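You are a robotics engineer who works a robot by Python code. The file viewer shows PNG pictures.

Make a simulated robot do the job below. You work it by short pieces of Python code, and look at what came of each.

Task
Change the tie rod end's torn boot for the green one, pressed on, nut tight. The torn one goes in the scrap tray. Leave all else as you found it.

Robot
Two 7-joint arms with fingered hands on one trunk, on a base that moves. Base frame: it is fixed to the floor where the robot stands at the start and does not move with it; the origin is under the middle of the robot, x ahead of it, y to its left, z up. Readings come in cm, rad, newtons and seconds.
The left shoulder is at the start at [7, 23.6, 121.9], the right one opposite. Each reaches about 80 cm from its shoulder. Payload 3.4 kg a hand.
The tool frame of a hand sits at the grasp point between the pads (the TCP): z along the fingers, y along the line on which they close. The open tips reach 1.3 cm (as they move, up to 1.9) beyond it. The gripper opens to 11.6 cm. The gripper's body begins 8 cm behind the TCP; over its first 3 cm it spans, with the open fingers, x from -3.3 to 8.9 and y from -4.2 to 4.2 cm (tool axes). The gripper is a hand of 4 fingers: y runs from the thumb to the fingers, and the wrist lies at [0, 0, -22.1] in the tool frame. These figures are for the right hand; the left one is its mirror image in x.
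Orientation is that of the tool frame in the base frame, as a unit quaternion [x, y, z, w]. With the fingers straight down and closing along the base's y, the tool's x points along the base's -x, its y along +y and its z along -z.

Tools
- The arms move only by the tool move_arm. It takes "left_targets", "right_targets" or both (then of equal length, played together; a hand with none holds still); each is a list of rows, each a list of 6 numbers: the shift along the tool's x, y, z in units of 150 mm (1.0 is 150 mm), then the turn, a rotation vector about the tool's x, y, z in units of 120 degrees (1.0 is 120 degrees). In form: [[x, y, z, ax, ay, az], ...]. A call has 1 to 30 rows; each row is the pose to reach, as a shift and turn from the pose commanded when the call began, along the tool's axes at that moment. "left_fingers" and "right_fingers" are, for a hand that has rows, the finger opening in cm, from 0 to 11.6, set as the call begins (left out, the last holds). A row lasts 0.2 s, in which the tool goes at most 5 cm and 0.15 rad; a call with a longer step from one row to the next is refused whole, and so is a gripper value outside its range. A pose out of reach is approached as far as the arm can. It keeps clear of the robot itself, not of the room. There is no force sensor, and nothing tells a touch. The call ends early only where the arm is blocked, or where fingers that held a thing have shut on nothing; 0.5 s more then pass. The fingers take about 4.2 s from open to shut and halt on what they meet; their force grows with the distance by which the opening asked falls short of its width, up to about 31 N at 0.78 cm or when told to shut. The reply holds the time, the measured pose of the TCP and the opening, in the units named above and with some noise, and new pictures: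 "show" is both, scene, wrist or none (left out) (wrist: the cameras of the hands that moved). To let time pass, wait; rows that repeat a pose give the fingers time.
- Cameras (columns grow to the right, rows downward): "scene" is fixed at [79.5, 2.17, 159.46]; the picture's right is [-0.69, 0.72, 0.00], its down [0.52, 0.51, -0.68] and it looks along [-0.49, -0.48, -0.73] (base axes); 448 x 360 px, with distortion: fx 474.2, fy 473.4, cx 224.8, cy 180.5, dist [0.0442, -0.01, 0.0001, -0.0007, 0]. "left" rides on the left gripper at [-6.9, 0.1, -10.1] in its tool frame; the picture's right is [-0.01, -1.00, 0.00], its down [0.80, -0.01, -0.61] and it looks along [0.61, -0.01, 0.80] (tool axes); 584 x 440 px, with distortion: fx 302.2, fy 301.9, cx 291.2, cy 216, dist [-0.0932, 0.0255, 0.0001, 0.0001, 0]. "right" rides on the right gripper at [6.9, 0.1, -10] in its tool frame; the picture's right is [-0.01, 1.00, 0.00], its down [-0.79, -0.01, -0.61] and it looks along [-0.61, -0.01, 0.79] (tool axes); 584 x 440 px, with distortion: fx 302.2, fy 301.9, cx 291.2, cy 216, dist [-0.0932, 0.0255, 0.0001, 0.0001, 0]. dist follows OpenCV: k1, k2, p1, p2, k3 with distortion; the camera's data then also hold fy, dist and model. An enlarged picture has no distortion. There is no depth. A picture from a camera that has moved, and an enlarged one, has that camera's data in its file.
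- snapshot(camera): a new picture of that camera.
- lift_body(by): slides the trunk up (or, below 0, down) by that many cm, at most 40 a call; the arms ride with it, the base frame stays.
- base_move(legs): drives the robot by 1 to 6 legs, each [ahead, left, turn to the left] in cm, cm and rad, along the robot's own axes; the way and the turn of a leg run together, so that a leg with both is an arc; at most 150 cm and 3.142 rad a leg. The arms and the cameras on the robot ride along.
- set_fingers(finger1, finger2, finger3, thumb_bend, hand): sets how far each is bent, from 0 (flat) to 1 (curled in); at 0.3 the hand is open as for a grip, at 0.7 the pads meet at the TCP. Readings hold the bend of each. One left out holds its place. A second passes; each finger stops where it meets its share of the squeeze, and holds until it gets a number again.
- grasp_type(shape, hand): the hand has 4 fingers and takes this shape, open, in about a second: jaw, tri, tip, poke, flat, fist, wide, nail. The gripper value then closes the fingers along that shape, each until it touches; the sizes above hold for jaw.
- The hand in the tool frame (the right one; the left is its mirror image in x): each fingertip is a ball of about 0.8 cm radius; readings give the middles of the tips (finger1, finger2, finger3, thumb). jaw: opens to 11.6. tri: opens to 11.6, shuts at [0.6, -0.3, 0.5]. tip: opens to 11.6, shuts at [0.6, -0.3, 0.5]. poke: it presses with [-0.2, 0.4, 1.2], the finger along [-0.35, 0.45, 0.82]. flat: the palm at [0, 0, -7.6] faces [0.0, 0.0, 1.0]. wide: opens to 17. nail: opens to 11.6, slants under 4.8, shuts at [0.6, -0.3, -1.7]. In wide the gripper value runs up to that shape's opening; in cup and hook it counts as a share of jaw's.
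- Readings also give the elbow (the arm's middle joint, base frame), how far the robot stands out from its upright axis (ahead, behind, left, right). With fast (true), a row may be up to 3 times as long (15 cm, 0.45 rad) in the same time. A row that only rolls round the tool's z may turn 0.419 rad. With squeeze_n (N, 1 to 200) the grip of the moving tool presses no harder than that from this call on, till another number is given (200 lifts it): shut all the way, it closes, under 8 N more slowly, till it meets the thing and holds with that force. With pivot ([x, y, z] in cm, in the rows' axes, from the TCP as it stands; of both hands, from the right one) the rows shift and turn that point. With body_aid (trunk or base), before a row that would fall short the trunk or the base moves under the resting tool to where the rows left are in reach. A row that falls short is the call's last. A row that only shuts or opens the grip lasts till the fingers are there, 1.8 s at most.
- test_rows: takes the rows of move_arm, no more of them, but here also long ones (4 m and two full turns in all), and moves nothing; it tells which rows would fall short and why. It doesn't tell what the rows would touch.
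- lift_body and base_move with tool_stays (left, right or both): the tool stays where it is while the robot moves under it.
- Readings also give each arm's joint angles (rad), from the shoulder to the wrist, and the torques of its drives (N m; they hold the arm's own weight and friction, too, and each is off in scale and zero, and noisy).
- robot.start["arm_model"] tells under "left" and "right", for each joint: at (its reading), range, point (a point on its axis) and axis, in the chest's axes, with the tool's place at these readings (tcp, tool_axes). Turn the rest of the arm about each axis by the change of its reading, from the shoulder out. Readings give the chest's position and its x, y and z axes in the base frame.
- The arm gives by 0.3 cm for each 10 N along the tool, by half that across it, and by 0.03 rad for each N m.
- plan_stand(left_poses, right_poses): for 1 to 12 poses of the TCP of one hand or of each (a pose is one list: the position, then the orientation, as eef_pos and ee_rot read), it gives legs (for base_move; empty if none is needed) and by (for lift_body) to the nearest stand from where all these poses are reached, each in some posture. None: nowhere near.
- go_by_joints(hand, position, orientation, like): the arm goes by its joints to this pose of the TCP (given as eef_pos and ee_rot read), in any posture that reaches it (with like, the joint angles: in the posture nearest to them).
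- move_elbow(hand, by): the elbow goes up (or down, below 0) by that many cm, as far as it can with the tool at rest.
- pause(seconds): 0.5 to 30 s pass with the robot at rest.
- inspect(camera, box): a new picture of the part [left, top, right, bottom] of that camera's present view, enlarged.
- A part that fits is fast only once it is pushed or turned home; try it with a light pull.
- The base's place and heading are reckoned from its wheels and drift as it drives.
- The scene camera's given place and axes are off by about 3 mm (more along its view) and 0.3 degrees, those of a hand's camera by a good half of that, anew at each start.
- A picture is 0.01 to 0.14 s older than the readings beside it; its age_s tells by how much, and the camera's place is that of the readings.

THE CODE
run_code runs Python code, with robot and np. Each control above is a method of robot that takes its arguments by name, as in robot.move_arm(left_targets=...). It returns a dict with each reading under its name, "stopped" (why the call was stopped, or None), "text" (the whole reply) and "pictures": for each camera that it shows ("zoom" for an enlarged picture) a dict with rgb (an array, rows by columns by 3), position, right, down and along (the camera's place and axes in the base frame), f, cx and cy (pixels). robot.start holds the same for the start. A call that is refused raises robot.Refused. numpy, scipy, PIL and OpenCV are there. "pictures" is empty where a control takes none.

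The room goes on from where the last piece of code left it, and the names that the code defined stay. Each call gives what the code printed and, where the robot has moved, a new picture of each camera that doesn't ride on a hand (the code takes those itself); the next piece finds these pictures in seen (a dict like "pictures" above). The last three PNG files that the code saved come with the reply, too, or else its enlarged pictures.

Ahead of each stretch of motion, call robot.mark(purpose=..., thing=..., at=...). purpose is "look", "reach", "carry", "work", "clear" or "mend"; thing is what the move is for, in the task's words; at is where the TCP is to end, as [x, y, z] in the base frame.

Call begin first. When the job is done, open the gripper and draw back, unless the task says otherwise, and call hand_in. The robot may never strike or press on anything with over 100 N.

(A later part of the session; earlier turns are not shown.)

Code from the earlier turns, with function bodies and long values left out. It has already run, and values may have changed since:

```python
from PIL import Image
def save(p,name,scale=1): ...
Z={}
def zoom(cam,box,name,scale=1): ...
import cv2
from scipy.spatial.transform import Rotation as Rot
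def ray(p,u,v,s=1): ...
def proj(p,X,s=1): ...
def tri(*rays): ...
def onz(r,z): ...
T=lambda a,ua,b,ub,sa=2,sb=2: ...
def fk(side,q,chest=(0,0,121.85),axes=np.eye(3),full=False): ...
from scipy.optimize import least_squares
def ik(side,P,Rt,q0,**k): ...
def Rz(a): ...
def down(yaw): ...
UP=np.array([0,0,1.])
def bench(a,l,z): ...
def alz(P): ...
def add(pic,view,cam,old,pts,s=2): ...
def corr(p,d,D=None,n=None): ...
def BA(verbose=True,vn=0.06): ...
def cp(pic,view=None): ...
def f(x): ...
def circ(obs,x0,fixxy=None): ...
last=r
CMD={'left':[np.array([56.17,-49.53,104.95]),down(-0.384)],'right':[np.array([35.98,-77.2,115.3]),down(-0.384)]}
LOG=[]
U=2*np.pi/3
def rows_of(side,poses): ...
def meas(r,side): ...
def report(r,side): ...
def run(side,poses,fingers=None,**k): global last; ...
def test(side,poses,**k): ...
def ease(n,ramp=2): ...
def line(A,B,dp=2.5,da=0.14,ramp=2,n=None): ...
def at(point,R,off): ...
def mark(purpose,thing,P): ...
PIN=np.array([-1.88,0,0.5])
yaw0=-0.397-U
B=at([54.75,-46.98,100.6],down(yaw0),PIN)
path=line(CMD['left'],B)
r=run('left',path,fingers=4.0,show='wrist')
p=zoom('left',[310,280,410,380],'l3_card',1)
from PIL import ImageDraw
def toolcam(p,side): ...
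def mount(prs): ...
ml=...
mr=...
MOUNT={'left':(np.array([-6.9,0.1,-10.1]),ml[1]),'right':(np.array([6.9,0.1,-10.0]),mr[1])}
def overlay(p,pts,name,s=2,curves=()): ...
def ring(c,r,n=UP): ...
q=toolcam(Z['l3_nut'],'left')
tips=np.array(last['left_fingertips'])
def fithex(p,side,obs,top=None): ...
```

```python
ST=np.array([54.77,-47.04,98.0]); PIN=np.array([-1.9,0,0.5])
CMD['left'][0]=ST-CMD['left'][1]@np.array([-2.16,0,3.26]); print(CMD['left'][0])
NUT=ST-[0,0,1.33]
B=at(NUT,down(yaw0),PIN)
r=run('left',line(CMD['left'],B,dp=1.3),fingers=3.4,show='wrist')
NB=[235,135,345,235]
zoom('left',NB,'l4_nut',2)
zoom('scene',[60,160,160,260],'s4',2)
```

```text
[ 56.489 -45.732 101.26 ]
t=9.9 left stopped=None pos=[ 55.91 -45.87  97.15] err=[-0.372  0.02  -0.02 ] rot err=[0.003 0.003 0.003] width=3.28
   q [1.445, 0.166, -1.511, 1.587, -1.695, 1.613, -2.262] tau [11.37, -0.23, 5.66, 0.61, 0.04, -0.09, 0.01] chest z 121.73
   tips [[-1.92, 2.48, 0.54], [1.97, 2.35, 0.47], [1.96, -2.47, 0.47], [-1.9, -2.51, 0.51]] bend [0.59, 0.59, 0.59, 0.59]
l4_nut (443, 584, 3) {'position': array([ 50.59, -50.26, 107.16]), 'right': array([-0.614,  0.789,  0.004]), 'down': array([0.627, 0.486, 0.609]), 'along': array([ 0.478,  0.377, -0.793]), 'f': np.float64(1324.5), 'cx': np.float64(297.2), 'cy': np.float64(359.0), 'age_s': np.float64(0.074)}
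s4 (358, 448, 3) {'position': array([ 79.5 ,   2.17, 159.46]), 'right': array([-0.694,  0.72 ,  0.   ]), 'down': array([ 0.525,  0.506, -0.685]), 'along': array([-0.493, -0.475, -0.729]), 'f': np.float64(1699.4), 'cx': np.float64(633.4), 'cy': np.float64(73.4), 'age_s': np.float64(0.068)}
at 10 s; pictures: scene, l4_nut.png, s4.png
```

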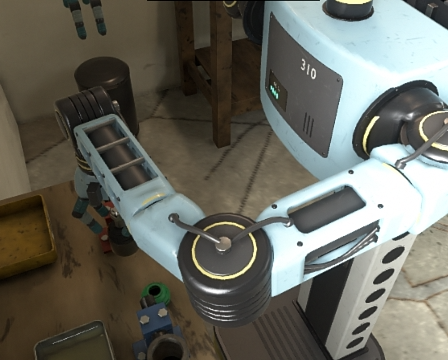

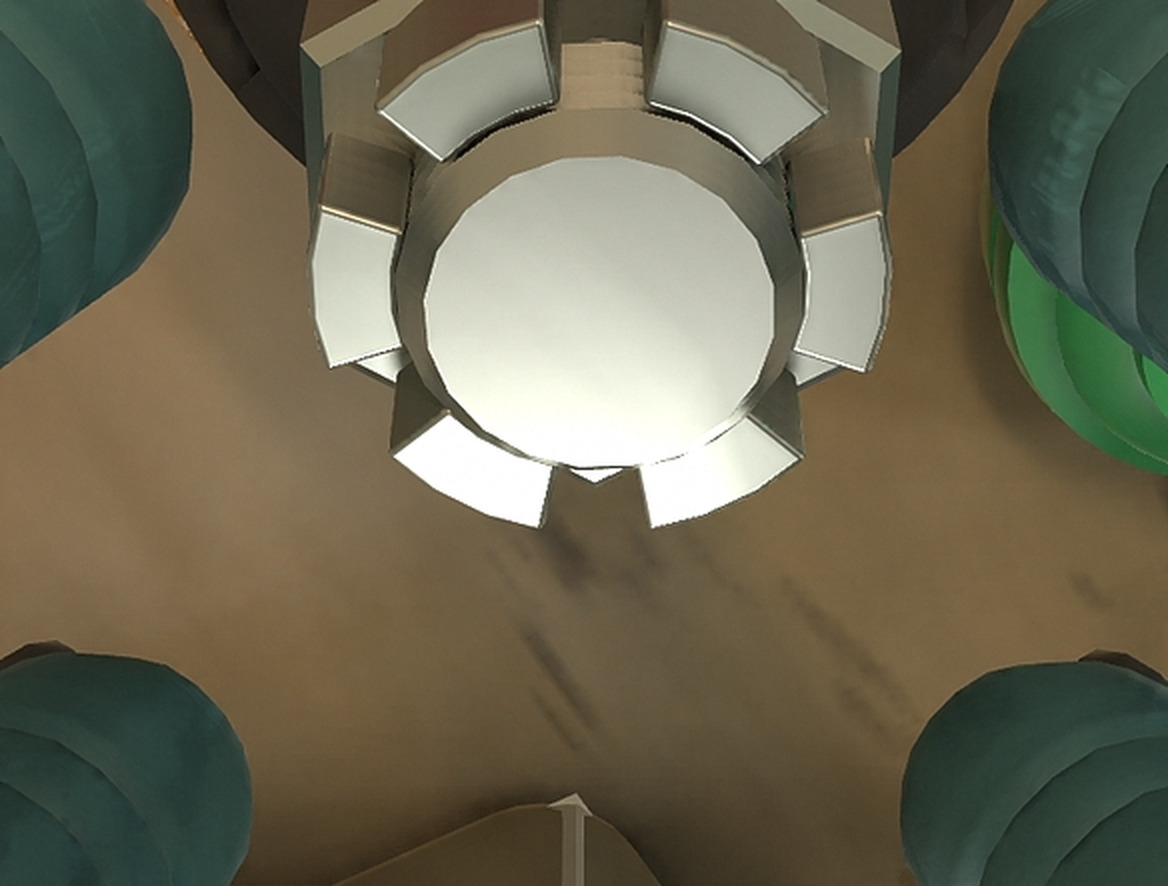

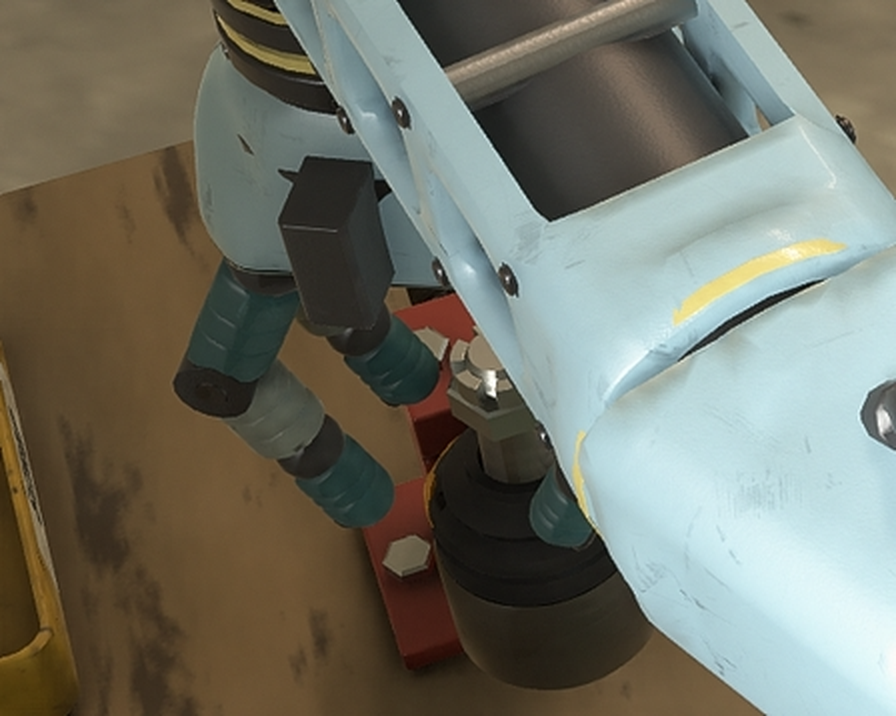

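```python
def disc(p,side,u0,u1,v,dia=1.372):
    q=toolcam(p,side); o,d=ray(q,(u0+u1)/2,v,2); dep=dia*2*p['f']/(u1-u0); return o+d*dep/(d@q['along'])
print(disc(Z['l4_nut'],'left',424,775,313))
NB=[228,105,348,205]
mark('work','nut',CMD['left'][0])
r=run('left',[tuple(CMD['left'])],fingers=1.4,show='wrist')
zoom('left',NB,'l5_nut',2); save(r['pictures']['left'],'l.png',1.5)
```

```text
[-1.848 -0.064 -0.913]
t=11.4 left stopped=None pos=[ 55.66 -46.06  97.12] err=[-0.622 -0.17  -0.05 ] rot err=[ 0.003 -0.001 -0.003] width=2.02
   q [1.443, 0.166, -1.513, 1.588, -1.696, 1.609, -2.262] tau [13.96, 2.31, 5.95, -1.02, -0.85, 1.03, 0.07] chest z 121.76
   tips [[-1.95, 1.73, 0.4], [1.81, 0.5, 0.0], [1.82, -0.53, -0.02], [-1.95, -1.67, 0.36]] bend [0.64, 0.73, 0.73, 0.62]
l5_nut (443, 584, 3) {'position': array([ 50.39, -50.36, 107.13]), 'right': array([-0.612,  0.79 ,  0.002]), 'down': array([0.629, 0.486, 0.607]), 'along': array([ 0.479,  0.373, -0.794]), 'f': np.float64(1312.9), 'cx': np.float64(306.1), 'cy': np.float64(490.6), 'age_s': np.float64(0.084)}
at 11 s; pictures: scene, l5_nut.png, l.png
```

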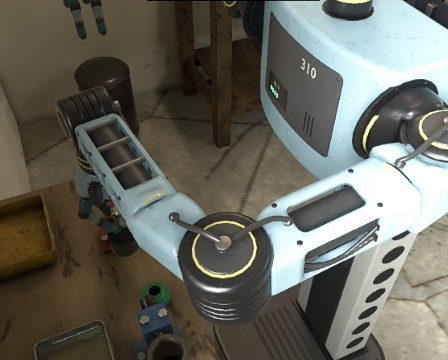

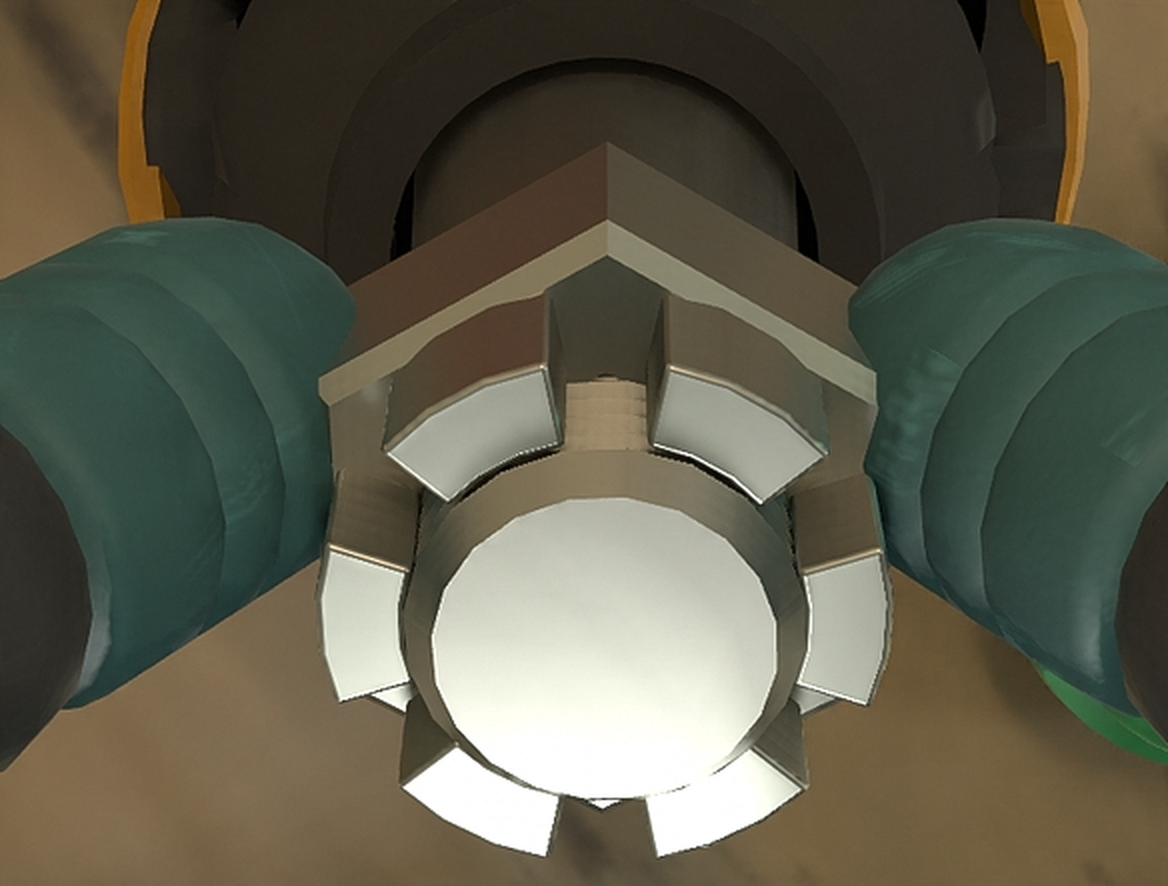

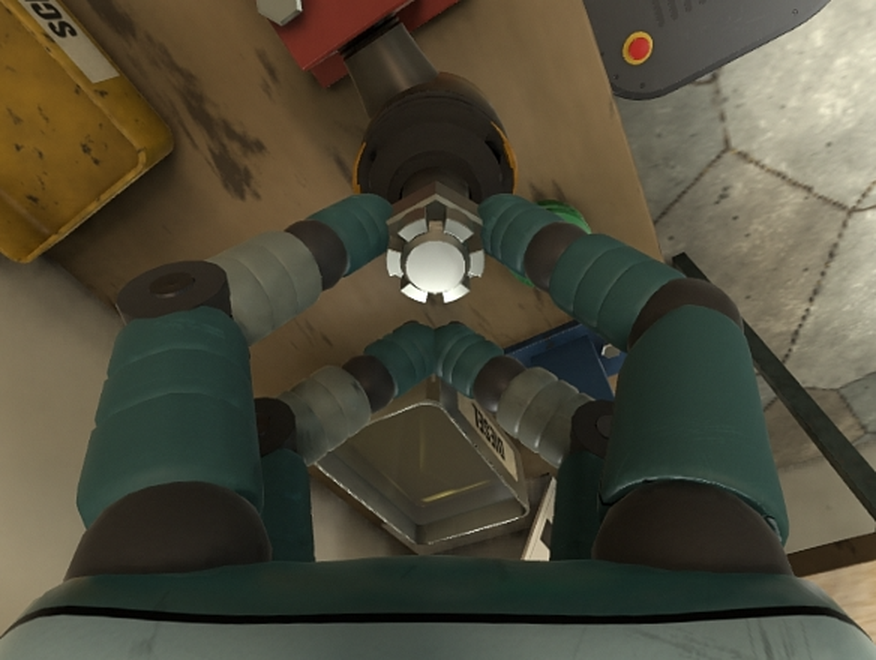

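```python
print(disc(Z['l5_nut'],'left',432,776,648))
print(fithex(Z['l5_nut'],'left',[(0,0,(607,142)),(0,1,(607,221)),(-1,1,(318,380)),(1,1,(876,374))][:3],(604,648)))
q=toolcam(Z['l5_nut'],'left'); tips=np.array(last['left_fingertips'])
overlay(q,tips,'ov.png',curves=[ring(t,0.8,t-q['position']) for t in tips])
def wrench(r,r0,side):
    P,R,pts,axs=fk(side,r[side+'_joint angles'],np.array(r['chest position']),r['chest axes'],True)
    J=np.c_[np.cross(axs,(P-pts)/100),axs]
    dt=np.array(r[side+'_joint torques'])-np.array(r0[side+'_joint torques'])
    W=1/np.array([.6,.6,.4,.4,.08,.08,.06]); 
    A=np.r_[J*W[:,None],np.diag([0,0,0,1/.2,1/.2,0])]
    return -np.linalg.lstsq(A,np.r_[dt*W,np.zeros(6)],rcond=None)[0]
free=LOG[-2][3]
w=wrench(last,free,'left'); print('force on hand',w,'tool',CMD['left'][1].T@w[:3])
for l in LOG: print(fk('left',l[3]['left_joint angles'],np.array(l[3]['chest position']),l[3]['chest axes'])[0],l[3]['left_eef_pos'],l[3]['chest position'],l[3]['chest axes'][2])
```

```text
[-1.573 -0.014 -0.974]
(array([-1.567, -0.017, -0.939,  3.143]), np.float64(3.784428171675245))
force on hand [-5.139 -3.757 -4.014 -0.052 -0.01  -0.061] tool [-6.365 -0.12   4.014]
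[ 56.006 -45.395 101.284] [56.17, -45.6, 101.18] [18.71, -26.39, 121.73] [0.0015, -0.0022, 1.0]
[ 55.706 -45.668  97.203] [55.91, -45.87, 97.15] [18.71, -26.4, 121.73] [0.0015, -0.0023, 1.0]
[ 55.603 -45.852  97.122] [55.66, -46.06, 97.12] [18.66, -26.56, 121.76] [0.0005, -0.003, 1.0]
at 11 s; pictures: ov.png
```

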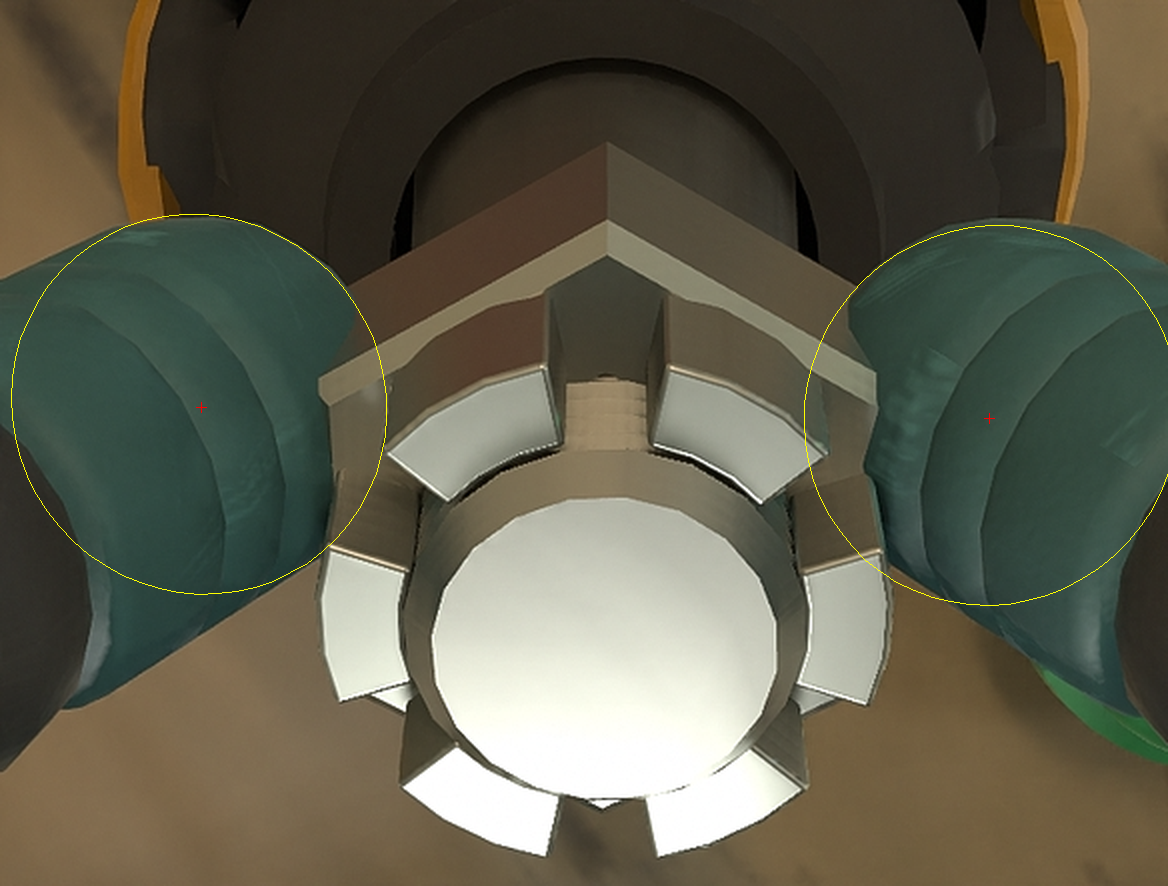

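```python
r=robot.pause(seconds=0.5); last=r; report(r,'left')
w=wrench(last,free,'left'); print('force on hand',w,'tool',CMD['left'][1].T@w[:3])
zoom('left',NB,'l6_nut',2)
zoom('scene',[60,160,160,260],'s6',2)
```

```text
t=11.9 left stopped=None pos=[ 55.65 -46.06  97.12] err=[-0.632 -0.17  -0.05 ] rot err=[ 0.003 -0.001 -0.003] width=2.02
   q [1.443, 0.166, -1.513, 1.588, -1.696, 1.607, -2.262] tau [13.99, 2.2, 5.86, -1.38, -0.87, 1.12, 0.04] chest z 121.76
   tips [[-1.95, 1.73, 0.4], [1.81, 0.5, 0.0], [1.82, -0.53, -0.02], [-1.95, -1.67, 0.36]] bend [0.64, 0.73, 0.73, 0.62]
force on hand [-5.517 -3.914 -3.944 -0.095 -0.046 -0.034] tool [-6.76  -0.224  3.944]
l6_nut (443, 584, 3) {'position': array([ 50.39, -50.35, 107.13]), 'right': array([-0.612,  0.79 ,  0.002]), 'down': array([0.629, 0.486, 0.607]), 'along': array([ 0.479,  0.373, -0.795]), 'f': np.float64(1312.9), 'cx': np.float64(306.1), 'cy': np.float64(490.6), 'age_s': np.float64(0.091)}
s6 (358, 448, 3) {'position': array([ 79.5 ,   2.17, 159.46]), 'right': array([-0.694,  0.72 ,  0.   ]), 'down': array([ 0.525,  0.506, -0.685]), 'along': array([-0.493, -0.475, -0.729]), 'f': np.float64(1699.4), 'cx': np.float64(633.4), 'cy': np.float64(73.4), 'age_s': np.float64(0.086)}
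at 12 s; pictures: scene, l6_nut.png, s6.png
```

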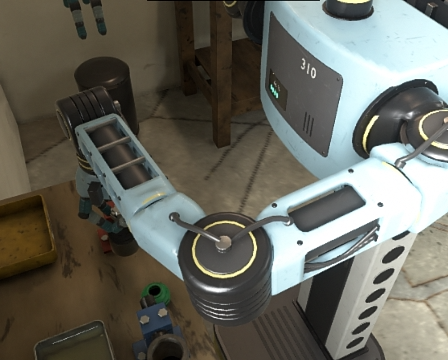

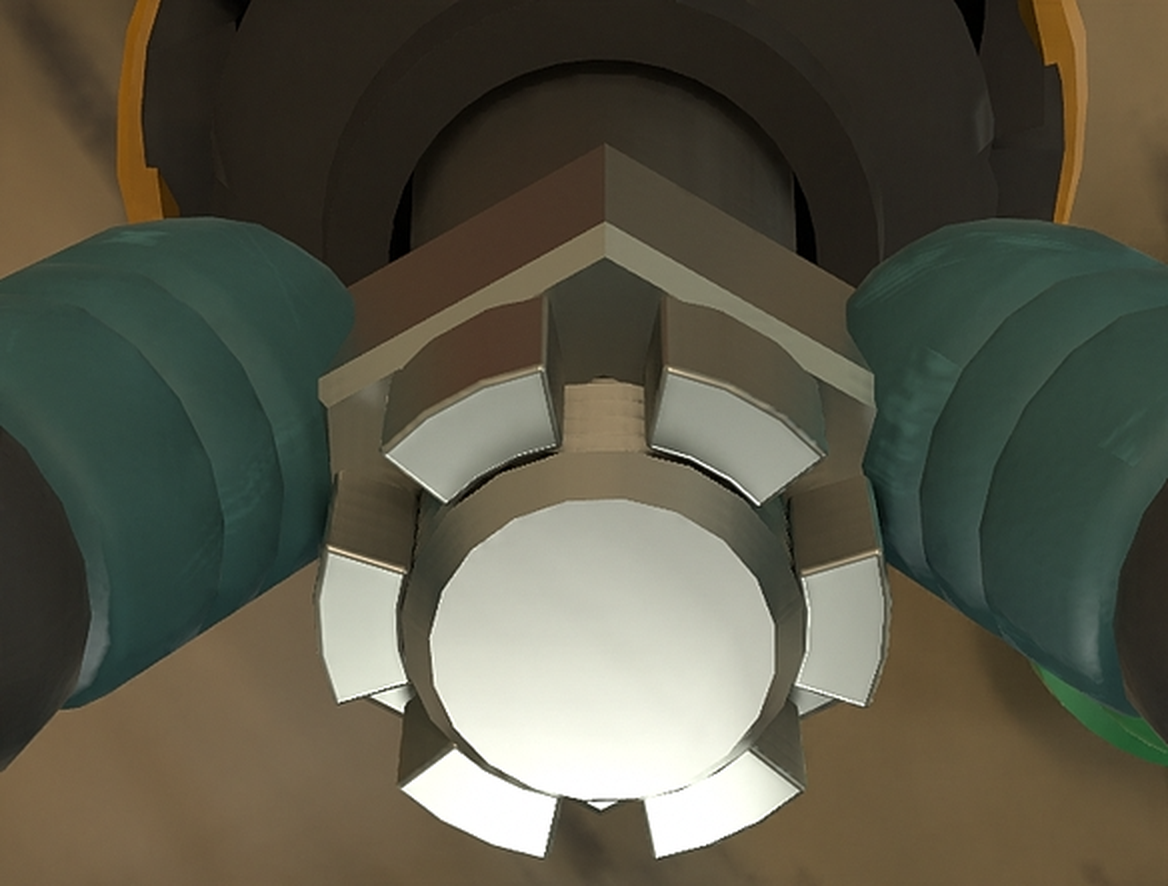

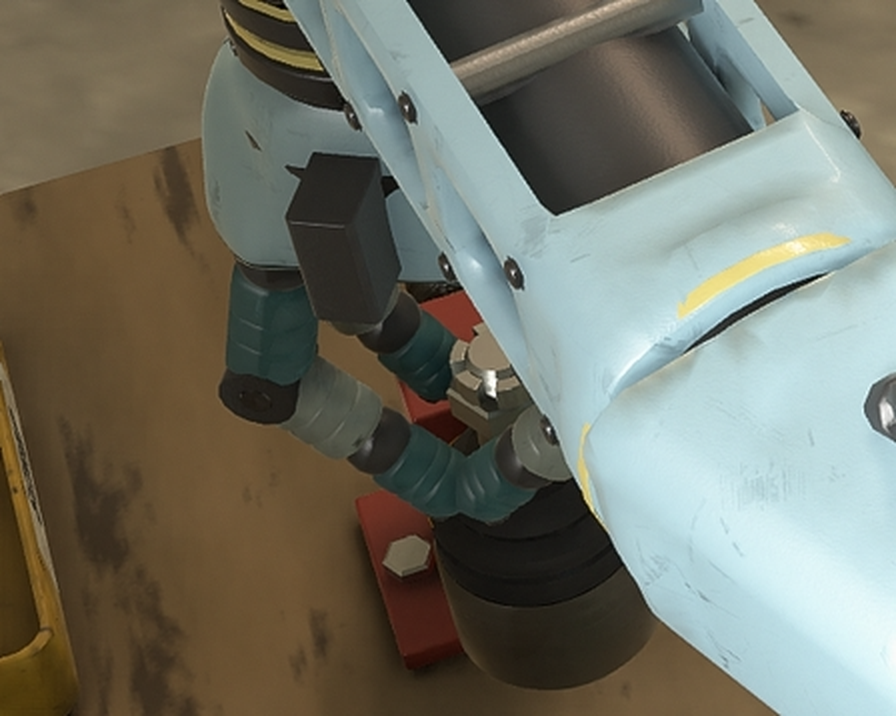

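```python
AX=CMD['left'][0]+CMD['left'][1]@np.array([-1.87,-0.03,0]); AX=AX[:2]; print(AX)
def npose(yaw,z,off): return at([AX[0],AX[1],z],down(yaw),[off[0],off[1],0.5])
def turn(y0,y1,z0,z1,o0,o1,da=0.145,ramp=2):
    n=1
    while np.diff(np.r_[0,ease(n,ramp)]).max()*abs(y1-y0)>da: n+=1
    o0=np.array(o0);o1=np.array(o1)
    return [npose(y0+(y1-y0)*t,z0+(z1-z0)*t,o0+(o1-o0)*min(1,(i+1)/3)) for i,t in enumerate(ease(n,ramp))]
yaw=yaw0; zn=NUT[2]; off=(-1.6,-0.02)
path=turn(yaw,yaw+U,zn,zn+0.03,(-1.87,-0.03),off)
mark('work','nut',path[-1][0])
r=run('left',path); yaw+=U; zn+=0.03
w=wrench(last,free,'left'); print('force on hand',w,'tool',CMD['left'][1].T@w[:3])
zoom('left',NB,'l7_nut',2)
zoom('scene',[60,160,160,260],'s7',2)
```

```text
[ 54.776 -46.998]
t=16.1 left stopped=None pos=[ 53.62 -46.42  97.09] err=[ 0.312 -0.059 -0.11 ] rot err=[-0.001 -0.006 -0.002] width=1.79
   q [1.351, 0.126, -1.433, 1.639, -1.792, 1.693, -0.101] tau [8.89, -4.16, 4.69, 3.96, 2.27, 0.13, 0.06] chest z 121.84
   tips [[-1.95, 1.73, 0.4], [1.94, 0.53, 0.05], [1.9, -0.62, -0.04], [-1.94, -1.55, 0.3]] bend [0.64, 0.72, 0.72, 0.63]
force on hand [10.628 -3.768 -0.56  -0.03   0.227 -0.039] tool [-11.258   0.634   0.56 ]
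l7_nut (443, 584, 3) {'position': array([ 59.82, -49.08, 107.22]), 'right': array([-0.379, -0.925, -0.002]), 'down': array([-0.738,  0.301,  0.603]), 'along': array([-0.558,  0.23 , -0.798]), 'f': np.float64(1312.9), 'cx': np.float64(306.1), 'cy': np.float64(490.6), 'age_s': np.float64(0.088)}
s7 (358, 448, 3) {'position': array([ 79.5 ,   2.17, 159.46]), 'right': array([-0.694,  0.72 ,  0.   ]), 'down': array([ 0.525,  0.506, -0.685]), 'along': array([-0.493, -0.475, -0.729]), 'f': np.float64(1699.4), 'cx': np.float64(633.4), 'cy': np.float64(73.4), 'age_s': np.float64(0.083)}
at 16 s; pictures: scene, l7_nut.png, s7.png
```

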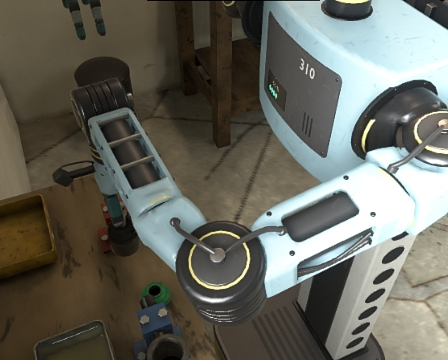

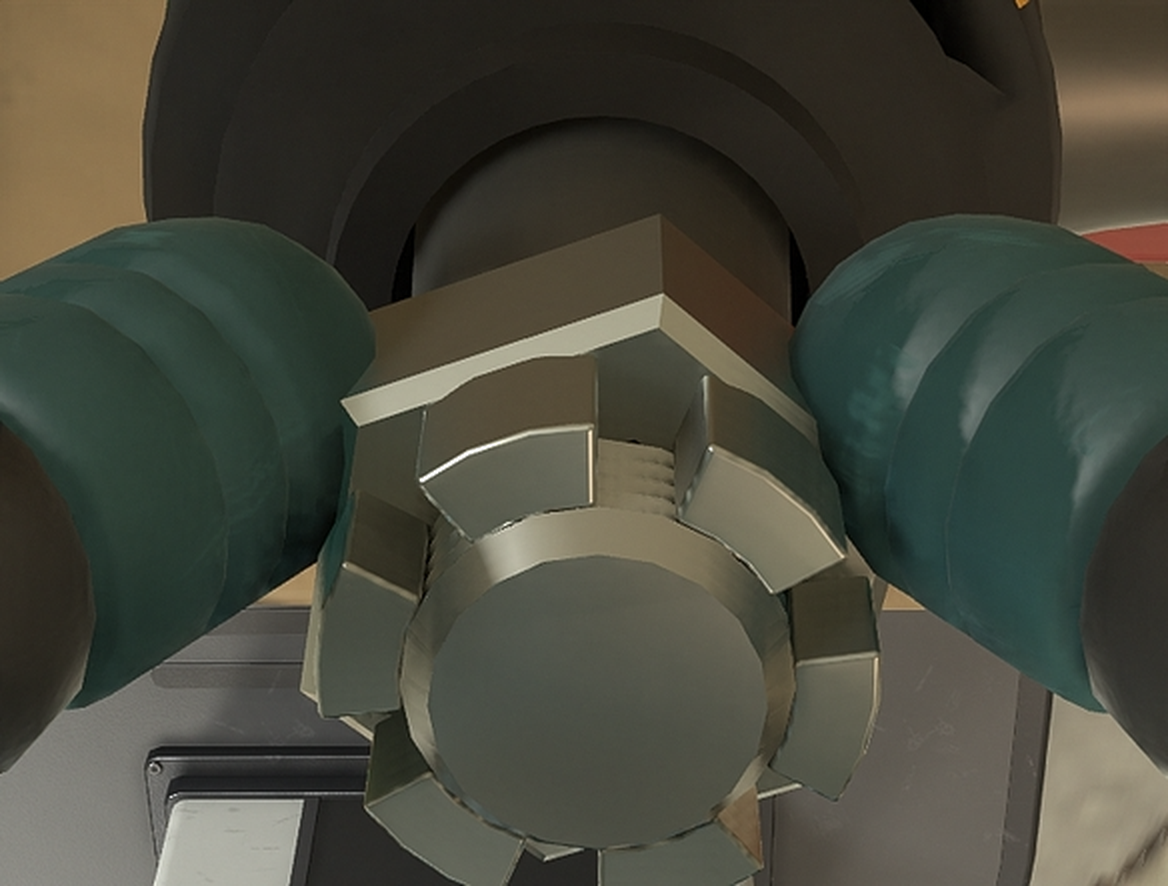

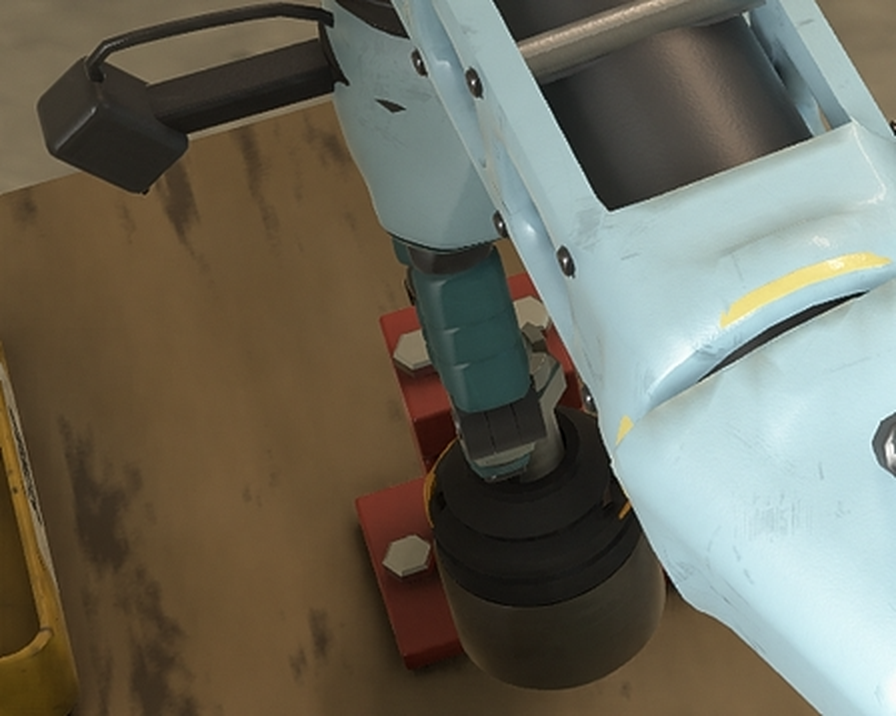

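```python
print(disc(Z['l7_nut'],'left',429,767,700))
# castle top corner model from the l5 picture
def onplane(p,side,uv,z): return onz(ray(toolcam(p,side),uv[0],uv[1],2),z)
c5=disc(Z['l5_nut'],'left',432,776,648)
pts5=[(545,367),(386,453),(447,501),(557,441),(669,368),(823,454),(762,503),(655,443),(330,546),(340,701),(880,550),(871,704),(402,782),(545,855),(659,855),(804,787)]
def polar(p,pts,c,z):
    P=np.array([onplane(p,'left',uv,z)[:2]-c[:2] for uv in pts]); return np.c_[np.hypot(*P.T),np.degrees(np.arctan2(P[:,1],P[:,0]))%360]
for dz in (0.0,0.05,0.1): print(dz,polar(Z['l5_nut'],pts5,c5,c5[2]+dz).T)
```

```text
[-1.311  0.008 -0.94 ]
0.0 [[  1.216   1.183   0.884   0.915   1.217   1.186   0.882   0.911   1.156   1.096   1.159   1.111   1.051   1.033   1.029   1.058]
 [169.191 135.252 136.562 168.367 190.996 224.034 223.024 191.791 112.591  76.474 247.29  282.98   52.207  13.506 346.521 308.062]]
0.05 [[  1.194   1.169   0.868   0.892   1.196   1.172   0.866   0.887   1.152   1.11    1.155   1.124   1.075   1.067   1.062   1.082]
 [168.933 134.252 135.245 167.995 191.265 225.025 224.34  192.179 111.257  75.013 248.622 284.423  50.979  13.137 346.882 309.272]]
0.1 [[  1.172   1.156   0.852   0.868   1.174   1.158   0.85    0.864   1.148   1.123   1.151   1.138   1.099   1.101   1.096   1.107]
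 [168.666 133.228 133.88  167.604 191.544 226.04  225.706 192.589 109.913  73.588 249.964 285.832  49.805  12.791 347.221 310.428]]
at 16 s; pictures: none, as the robot has not moved
```

```python
from scipy.ndimage import map_coordinates, distance_transform_edt
from scipy.optimize import minimize
def nutmodel():
    C=[]
    for k in range(6):
        a0=np.radians(60*k); ao=np.radians(11.6); ai=np.radians(13.0)
        t=np.linspace(a0+ao,a0+np.pi/3-ao,9); o=1.145*np.c_[np.cos(t),np.sin(t),0*t]
        t=np.linspace(a0+np.pi/3-ai,a0+ai,7); i=0.835*np.c_[np.cos(t),np.sin(t),0*t]
        C.append(np.r_[o,np.linspace(o[-1],i[0],6)[1:-1],i,np.linspace(i[-1],o[0],6)[1:]])
    return C
NM=nutmodel()
def nutcurves(x):
    th=(x[3]+np.pi/6)%(np.pi/3)-np.pi/6
    C=list(NM)
    cs=[np.array([1.39*np.cos(a),1.39*np.sin(a),0]) for a in np.radians([120,180,240])]
    for z in (0.77,1.64):
        C.append(np.r_[np.linspace(cs[0],cs[1],12)[3:],np.linspace(cs[1],cs[2],12)[:-3]]+[0,0,z])
    R=Rot.from_rotvec([x[4],x[5],0]).as_matrix()@Rz(th) if len(x)>4 else Rz(th)
    return [c@R.T+x[:3] for c in C]
def edt(p):
    g=cv2.resize(p['rgb'],None,fx=2,fy=2,interpolation=cv2.INTER_CUBIC); g=cv2.GaussianBlur(g,(0,0),1.6)
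    return distance_transform_edt(cv2.Canny(g,10,22,L2gradient=True)==0)
def efit(p,side,fun,starts,steps,D=None):
    D=edt(p) if D is None else D; q=toolcam(p,side) if side else p
    def cost(x,cap):
        uv=proj(q,np.concatenate(fun(x)),2); d=map_coordinates(D,[uv[:,1],uv[:,0]],order=1,cval=cap); return np.minimum(d,cap).mean()
    sc=sorted(starts,key=lambda x:cost(np.array(x),15))[:10]; best=[]
    for x in sc:
        x=np.array(x,float)
        for cap,k in((12,1),(4,.3)):
            s=minimize(cost,x,args=(cap,),method='Nelder-Mead',options=dict(initial_simplex=np.r_[[x],x+k*np.diag(steps)],xatol=2e-3,fatol=2e-3)); x=s.x
        best.append((s.fun,x))
    return min(best,key=lambda b:b[0])
import itertools
def fitnut(name,z0=-0.8,stud=True,tilt=False,x0=-1.7):
    p=Z[name]; D=edt(p)
    st=list(itertools.product(x0+np.arange(-.7,.71,.07),np.arange(-.28,.29,.07),[z0-.3,z0,z0+.3],np.arange(-.5,.53,.1)))
    c,x=efit(p,'left',nutcurves,st,[.05,.05,.15,.05],D)
    if tilt: c,x=efit(p,'left',nutcurves,[np.r_[x,a,b] for a in(-.05,0,.05) for b in (-.1,0,.1)],[.03,.03,.1,.03,.05,.05],D)
    cur=nutcurves(x); print('nut top',x,'cost',round(c,2)); y=None
    if stud:
        f=lambda y:[ring([y[0],y[1],y[2]],0.686)]
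        g=lambda y:f([x[0],x[1],y[0]])
        c2,y=efit(p,'left',g,[[x[2]+d] for d in np.arange(-.3,.9,.03)],[.03],D); cur+=g(y); print('stud top z',y,'nut rise',y[0]-x[2]+0.15,'cost',round(c2,2))
    overlay(toolcam(p,'left'),[],name+'.png',curves=cur); return x,y
fitnut('l6_nut'); fitnut('l7_nut')
```

```text
nut top [-1.586 -0.007 -0.84  -0.005] cost 1.03
stud top z [-1.056] nut rise -0.06609375000000031 cost 0.8
nut top [-1.285  0.009 -0.78   0.182] cost 1.38
stud top z [-0.951] nut rise -0.02109374999999994 cost 1.12
at 16 s; pictures: l6_nut.png, l7_nut.png
```

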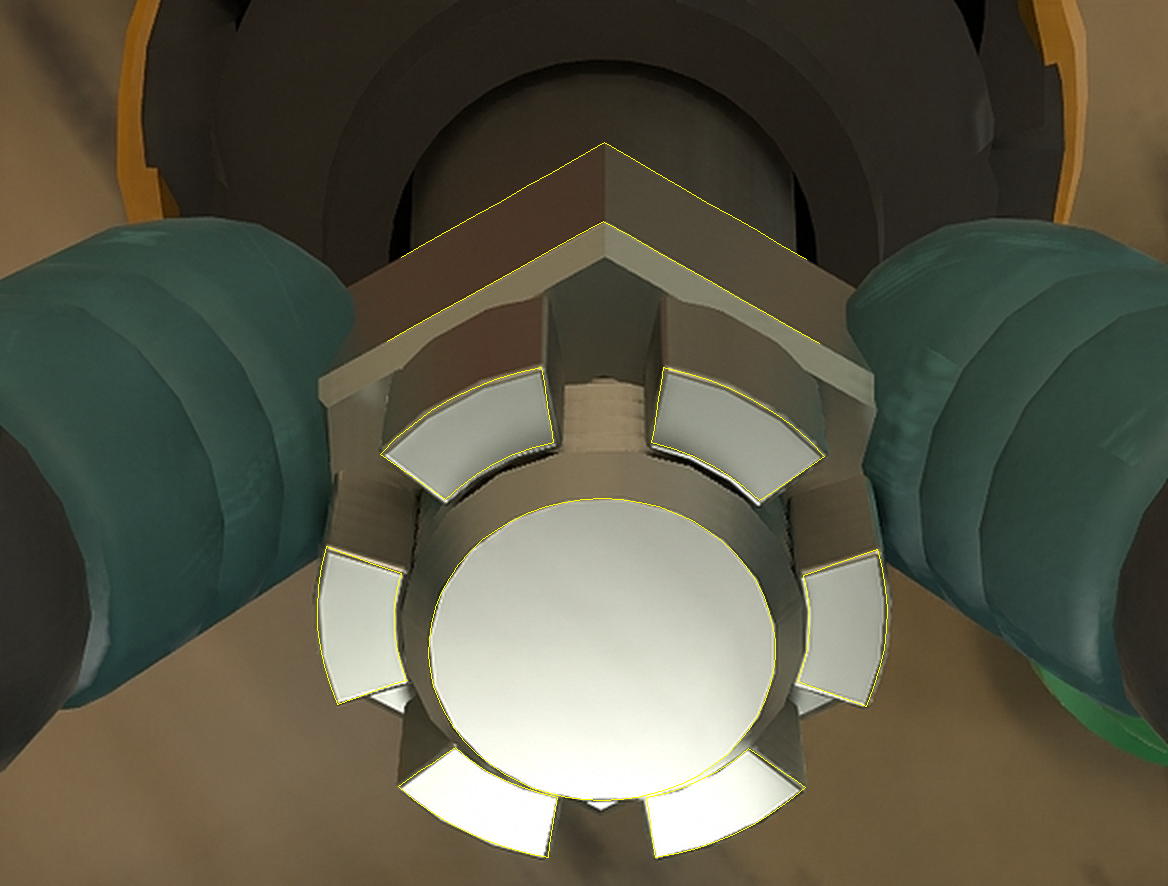

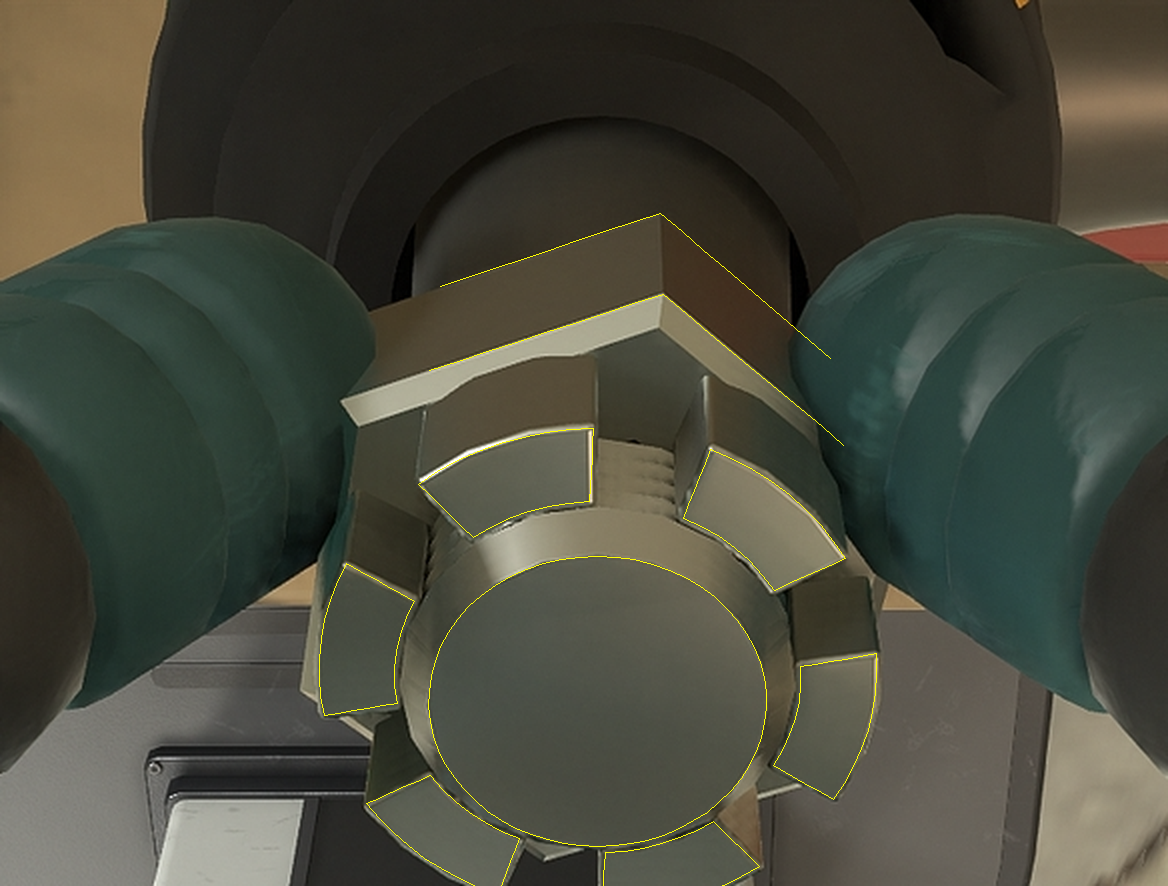

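```python
path=turn(yaw,yaw+2.75,zn,zn+0.1,off,(-1.95,0)); test('left',path)
mark('work','nut',path[-1][0])
r=run('left',path,fingers=0,squeeze_n=12); yaw+=2.75; zn+=0.1; off=(-1.95,0)
def lw():
    w=wrench(last,free,'left'); print('force on hand',w,'tool',CMD['left'][1].T@w[:3])
lw()
NB=[225,108,351,212]
import io,contextlib
def qz(cam,box,name,s=2):
    with contextlib.redirect_stdout(io.StringIO()): return zoom(cam,box,name,s)
qz('left',NB,'l8_nut'); fitnut('l8_nut')
qz('scene',[60,160,160,260],'s8',2)
```

```text
every row is in reach
left fingertips at the last pose, as now bent (base frame): [[53.3, -48.2, 96.8], [56.7, -50.1, 97.2], [57.6, -49.3, 97.2], [55.6, -45.9, 96.9]]
t=20.9 left stopped=None pos=[ 55.42 -47.9   97.21] err=[-0.73   0.481 -0.09 ] rot err=[ 0.004  0.005 -0.011] width=1.85
   q [1.274, 0.051, -1.332, 1.471, -1.888, 1.759, 2.515] tau [15.87, -1.66, 8.35, -0.21, -2.32, -3.15, 0.12] chest z 121.94
   tips [[-1.95, 1.73, 0.4], [1.88, 0.58, 0.01], [1.88, -0.68, 0.12], [-2.03, -1.62, 0.45]] bend [0.64, 0.72, 0.72, 0.63]
force on hand [-7.2   15.556 -1.488 -0.03   0.224 -0.096] tool [-16.11   -5.857   1.488]
nut top [-1.448 -0.082 -0.794  0.124] cost 1.26
stud top z [-0.877] nut rise 0.06731249999999975 cost 1.07
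at 21 s; pictures: scene, l8_nut.png, s8.png
```

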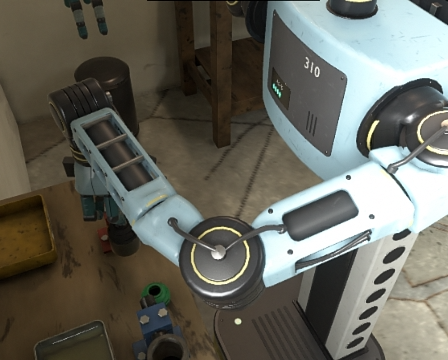

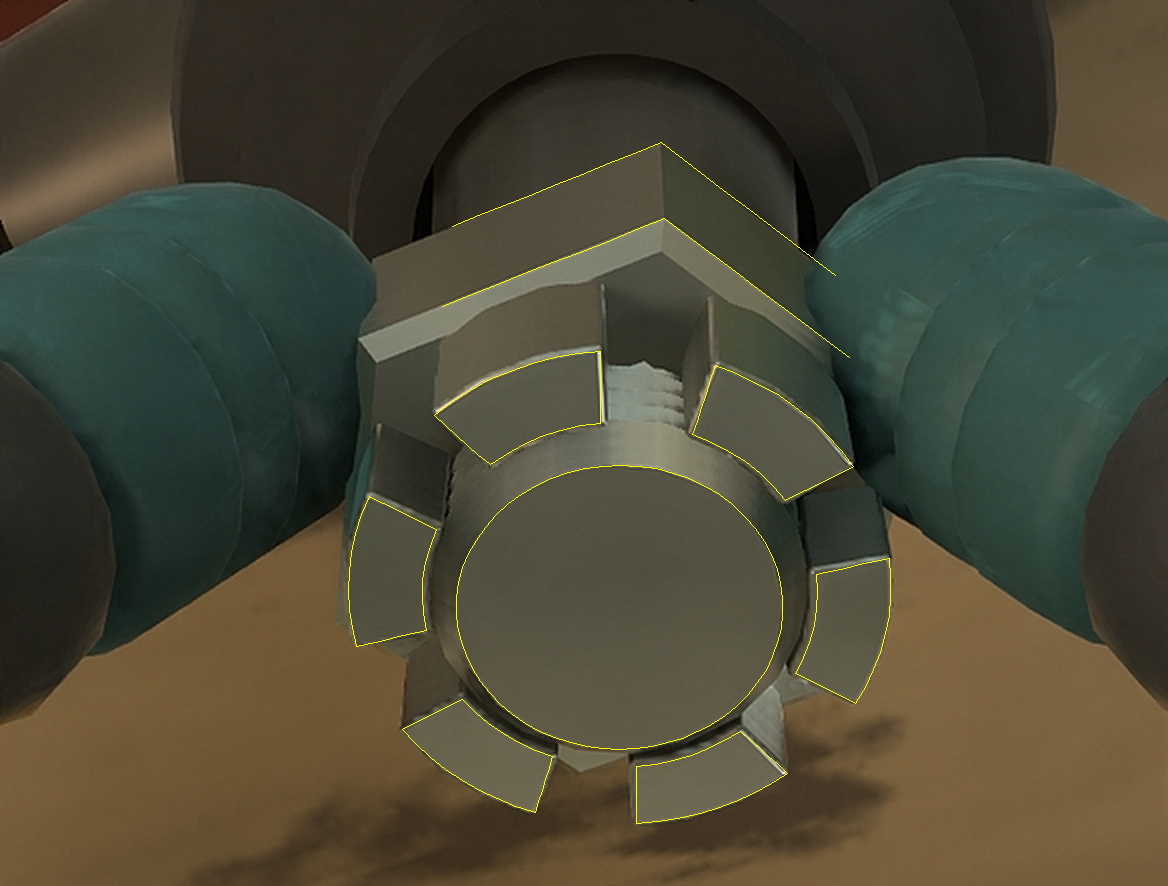

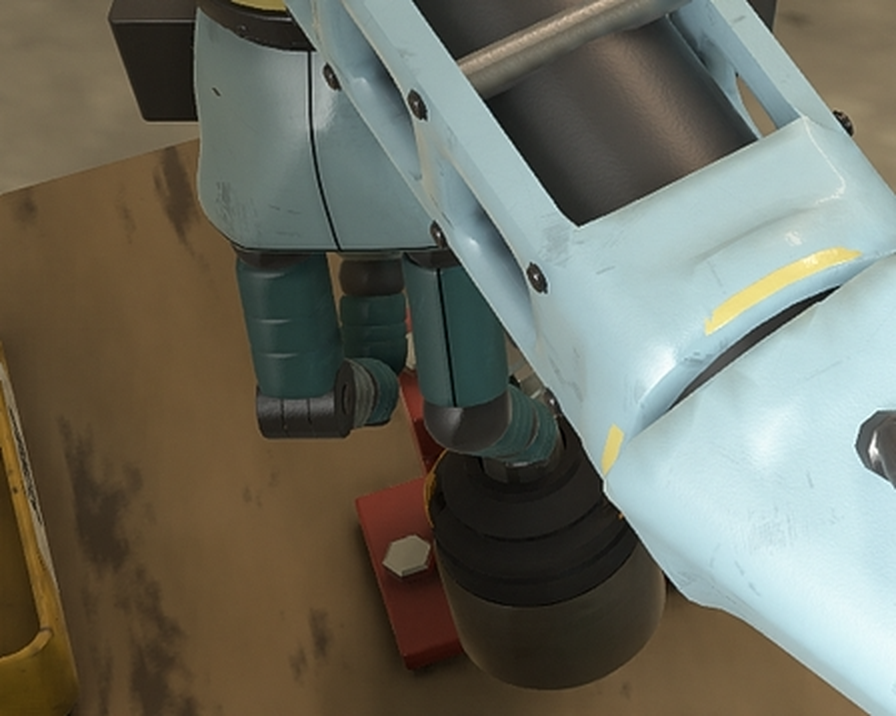

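```python
def roll(y1,z1,o,da=0.36,fingers=None,lead=0,**k):
    """turn about the stud's axis with the pivot there"""
    global yaw,zn,off,last
    n=1
    while np.diff(np.r_[0,ease(n,2)]).max()*abs(y1-yaw)>da: n+=1
    rows=[[0.]*6]*lead+[[0.,0.,float(-(z1-zn)*t/15),0.,0.,float(-(y1-yaw)*t/U)] for t in ease(n,2)]
    a={} if fingers is None else dict(left_fingers=fingers)
    r=robot.move_arm(left_targets=rows,pivot=[float(o[0]),float(o[1]),0.],**a,**k)
    yaw,zn=y1,z1; CMD['left']=list(npose(yaw,zn,o)); last=r; report(r,'left'); return r
mark('work','nut',npose(-3.018,zn,off)[0])
r=run('left',[tuple(CMD['left'])],fingers=4.0); lw()
qz('left',NB,'l9_nut'); 
try:
    r=roll(-3.018,zn,off)
except robot.Refused as e:
    print('refused',e)
    path=turn(yaw,-3.018,zn,zn,off,off,da=0.33); r=run('left',path,fast=True); yaw=-3.018
lw()
qz('left',NB,'l10_nut')
```

```text
t=22.5 left stopped=None pos=[ 55.82 -48.45  97.13] err=[-0.33  -0.069 -0.17 ] rot err=[0.001 0.002 0.   ] width=4.13
   q [1.276, 0.051, -1.328, 1.47, -1.892, 1.754, 2.515] tau [11.51, -1.29, 4.73, 1.54, 0.08, 0.03, 0.03] chest z 122.04
   tips [[-1.9, 2.8, 0.44], [1.9, 2.7, 0.39], [1.87, -2.73, 0.33], [-1.76, -2.79, 0.47]] bend [0.56, 0.57, 0.57, 0.55]
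force on hand [ 1.745 -0.289  0.559 -0.057  0.327 -0.006] tool [ 1.435 -1.034 -0.559]
refused row 2 steps farther than a row can; nothing moved
t=26.8 left stopped=None pos=[ 56.47 -46.79  97.23] err=[-0.241 -0.032 -0.07 ] rot err=[ 0.008  0.    -0.002] width=4.16
   q [1.492, 0.136, -1.564, 1.529, -1.648, 1.571, -2.812] tau [12.53, -1.02, 5.5, 0.16, 0.05, 0.0, -0.06] chest z 122.01
   tips [[-1.9, 2.8, 0.44], [1.93, 2.85, 0.44], [1.86, -2.77, 0.39], [-1.76, -2.79, 0.47]] bend [0.56, 0.57, 0.56, 0.55]
force on hand [-0.174  0.098 -0.95  -0.104 -0.011  0.067] tool [-0.16  -0.119  0.95 ]
at 27 s; pictures: scene, l9_nut.png, l10_nut.png
```

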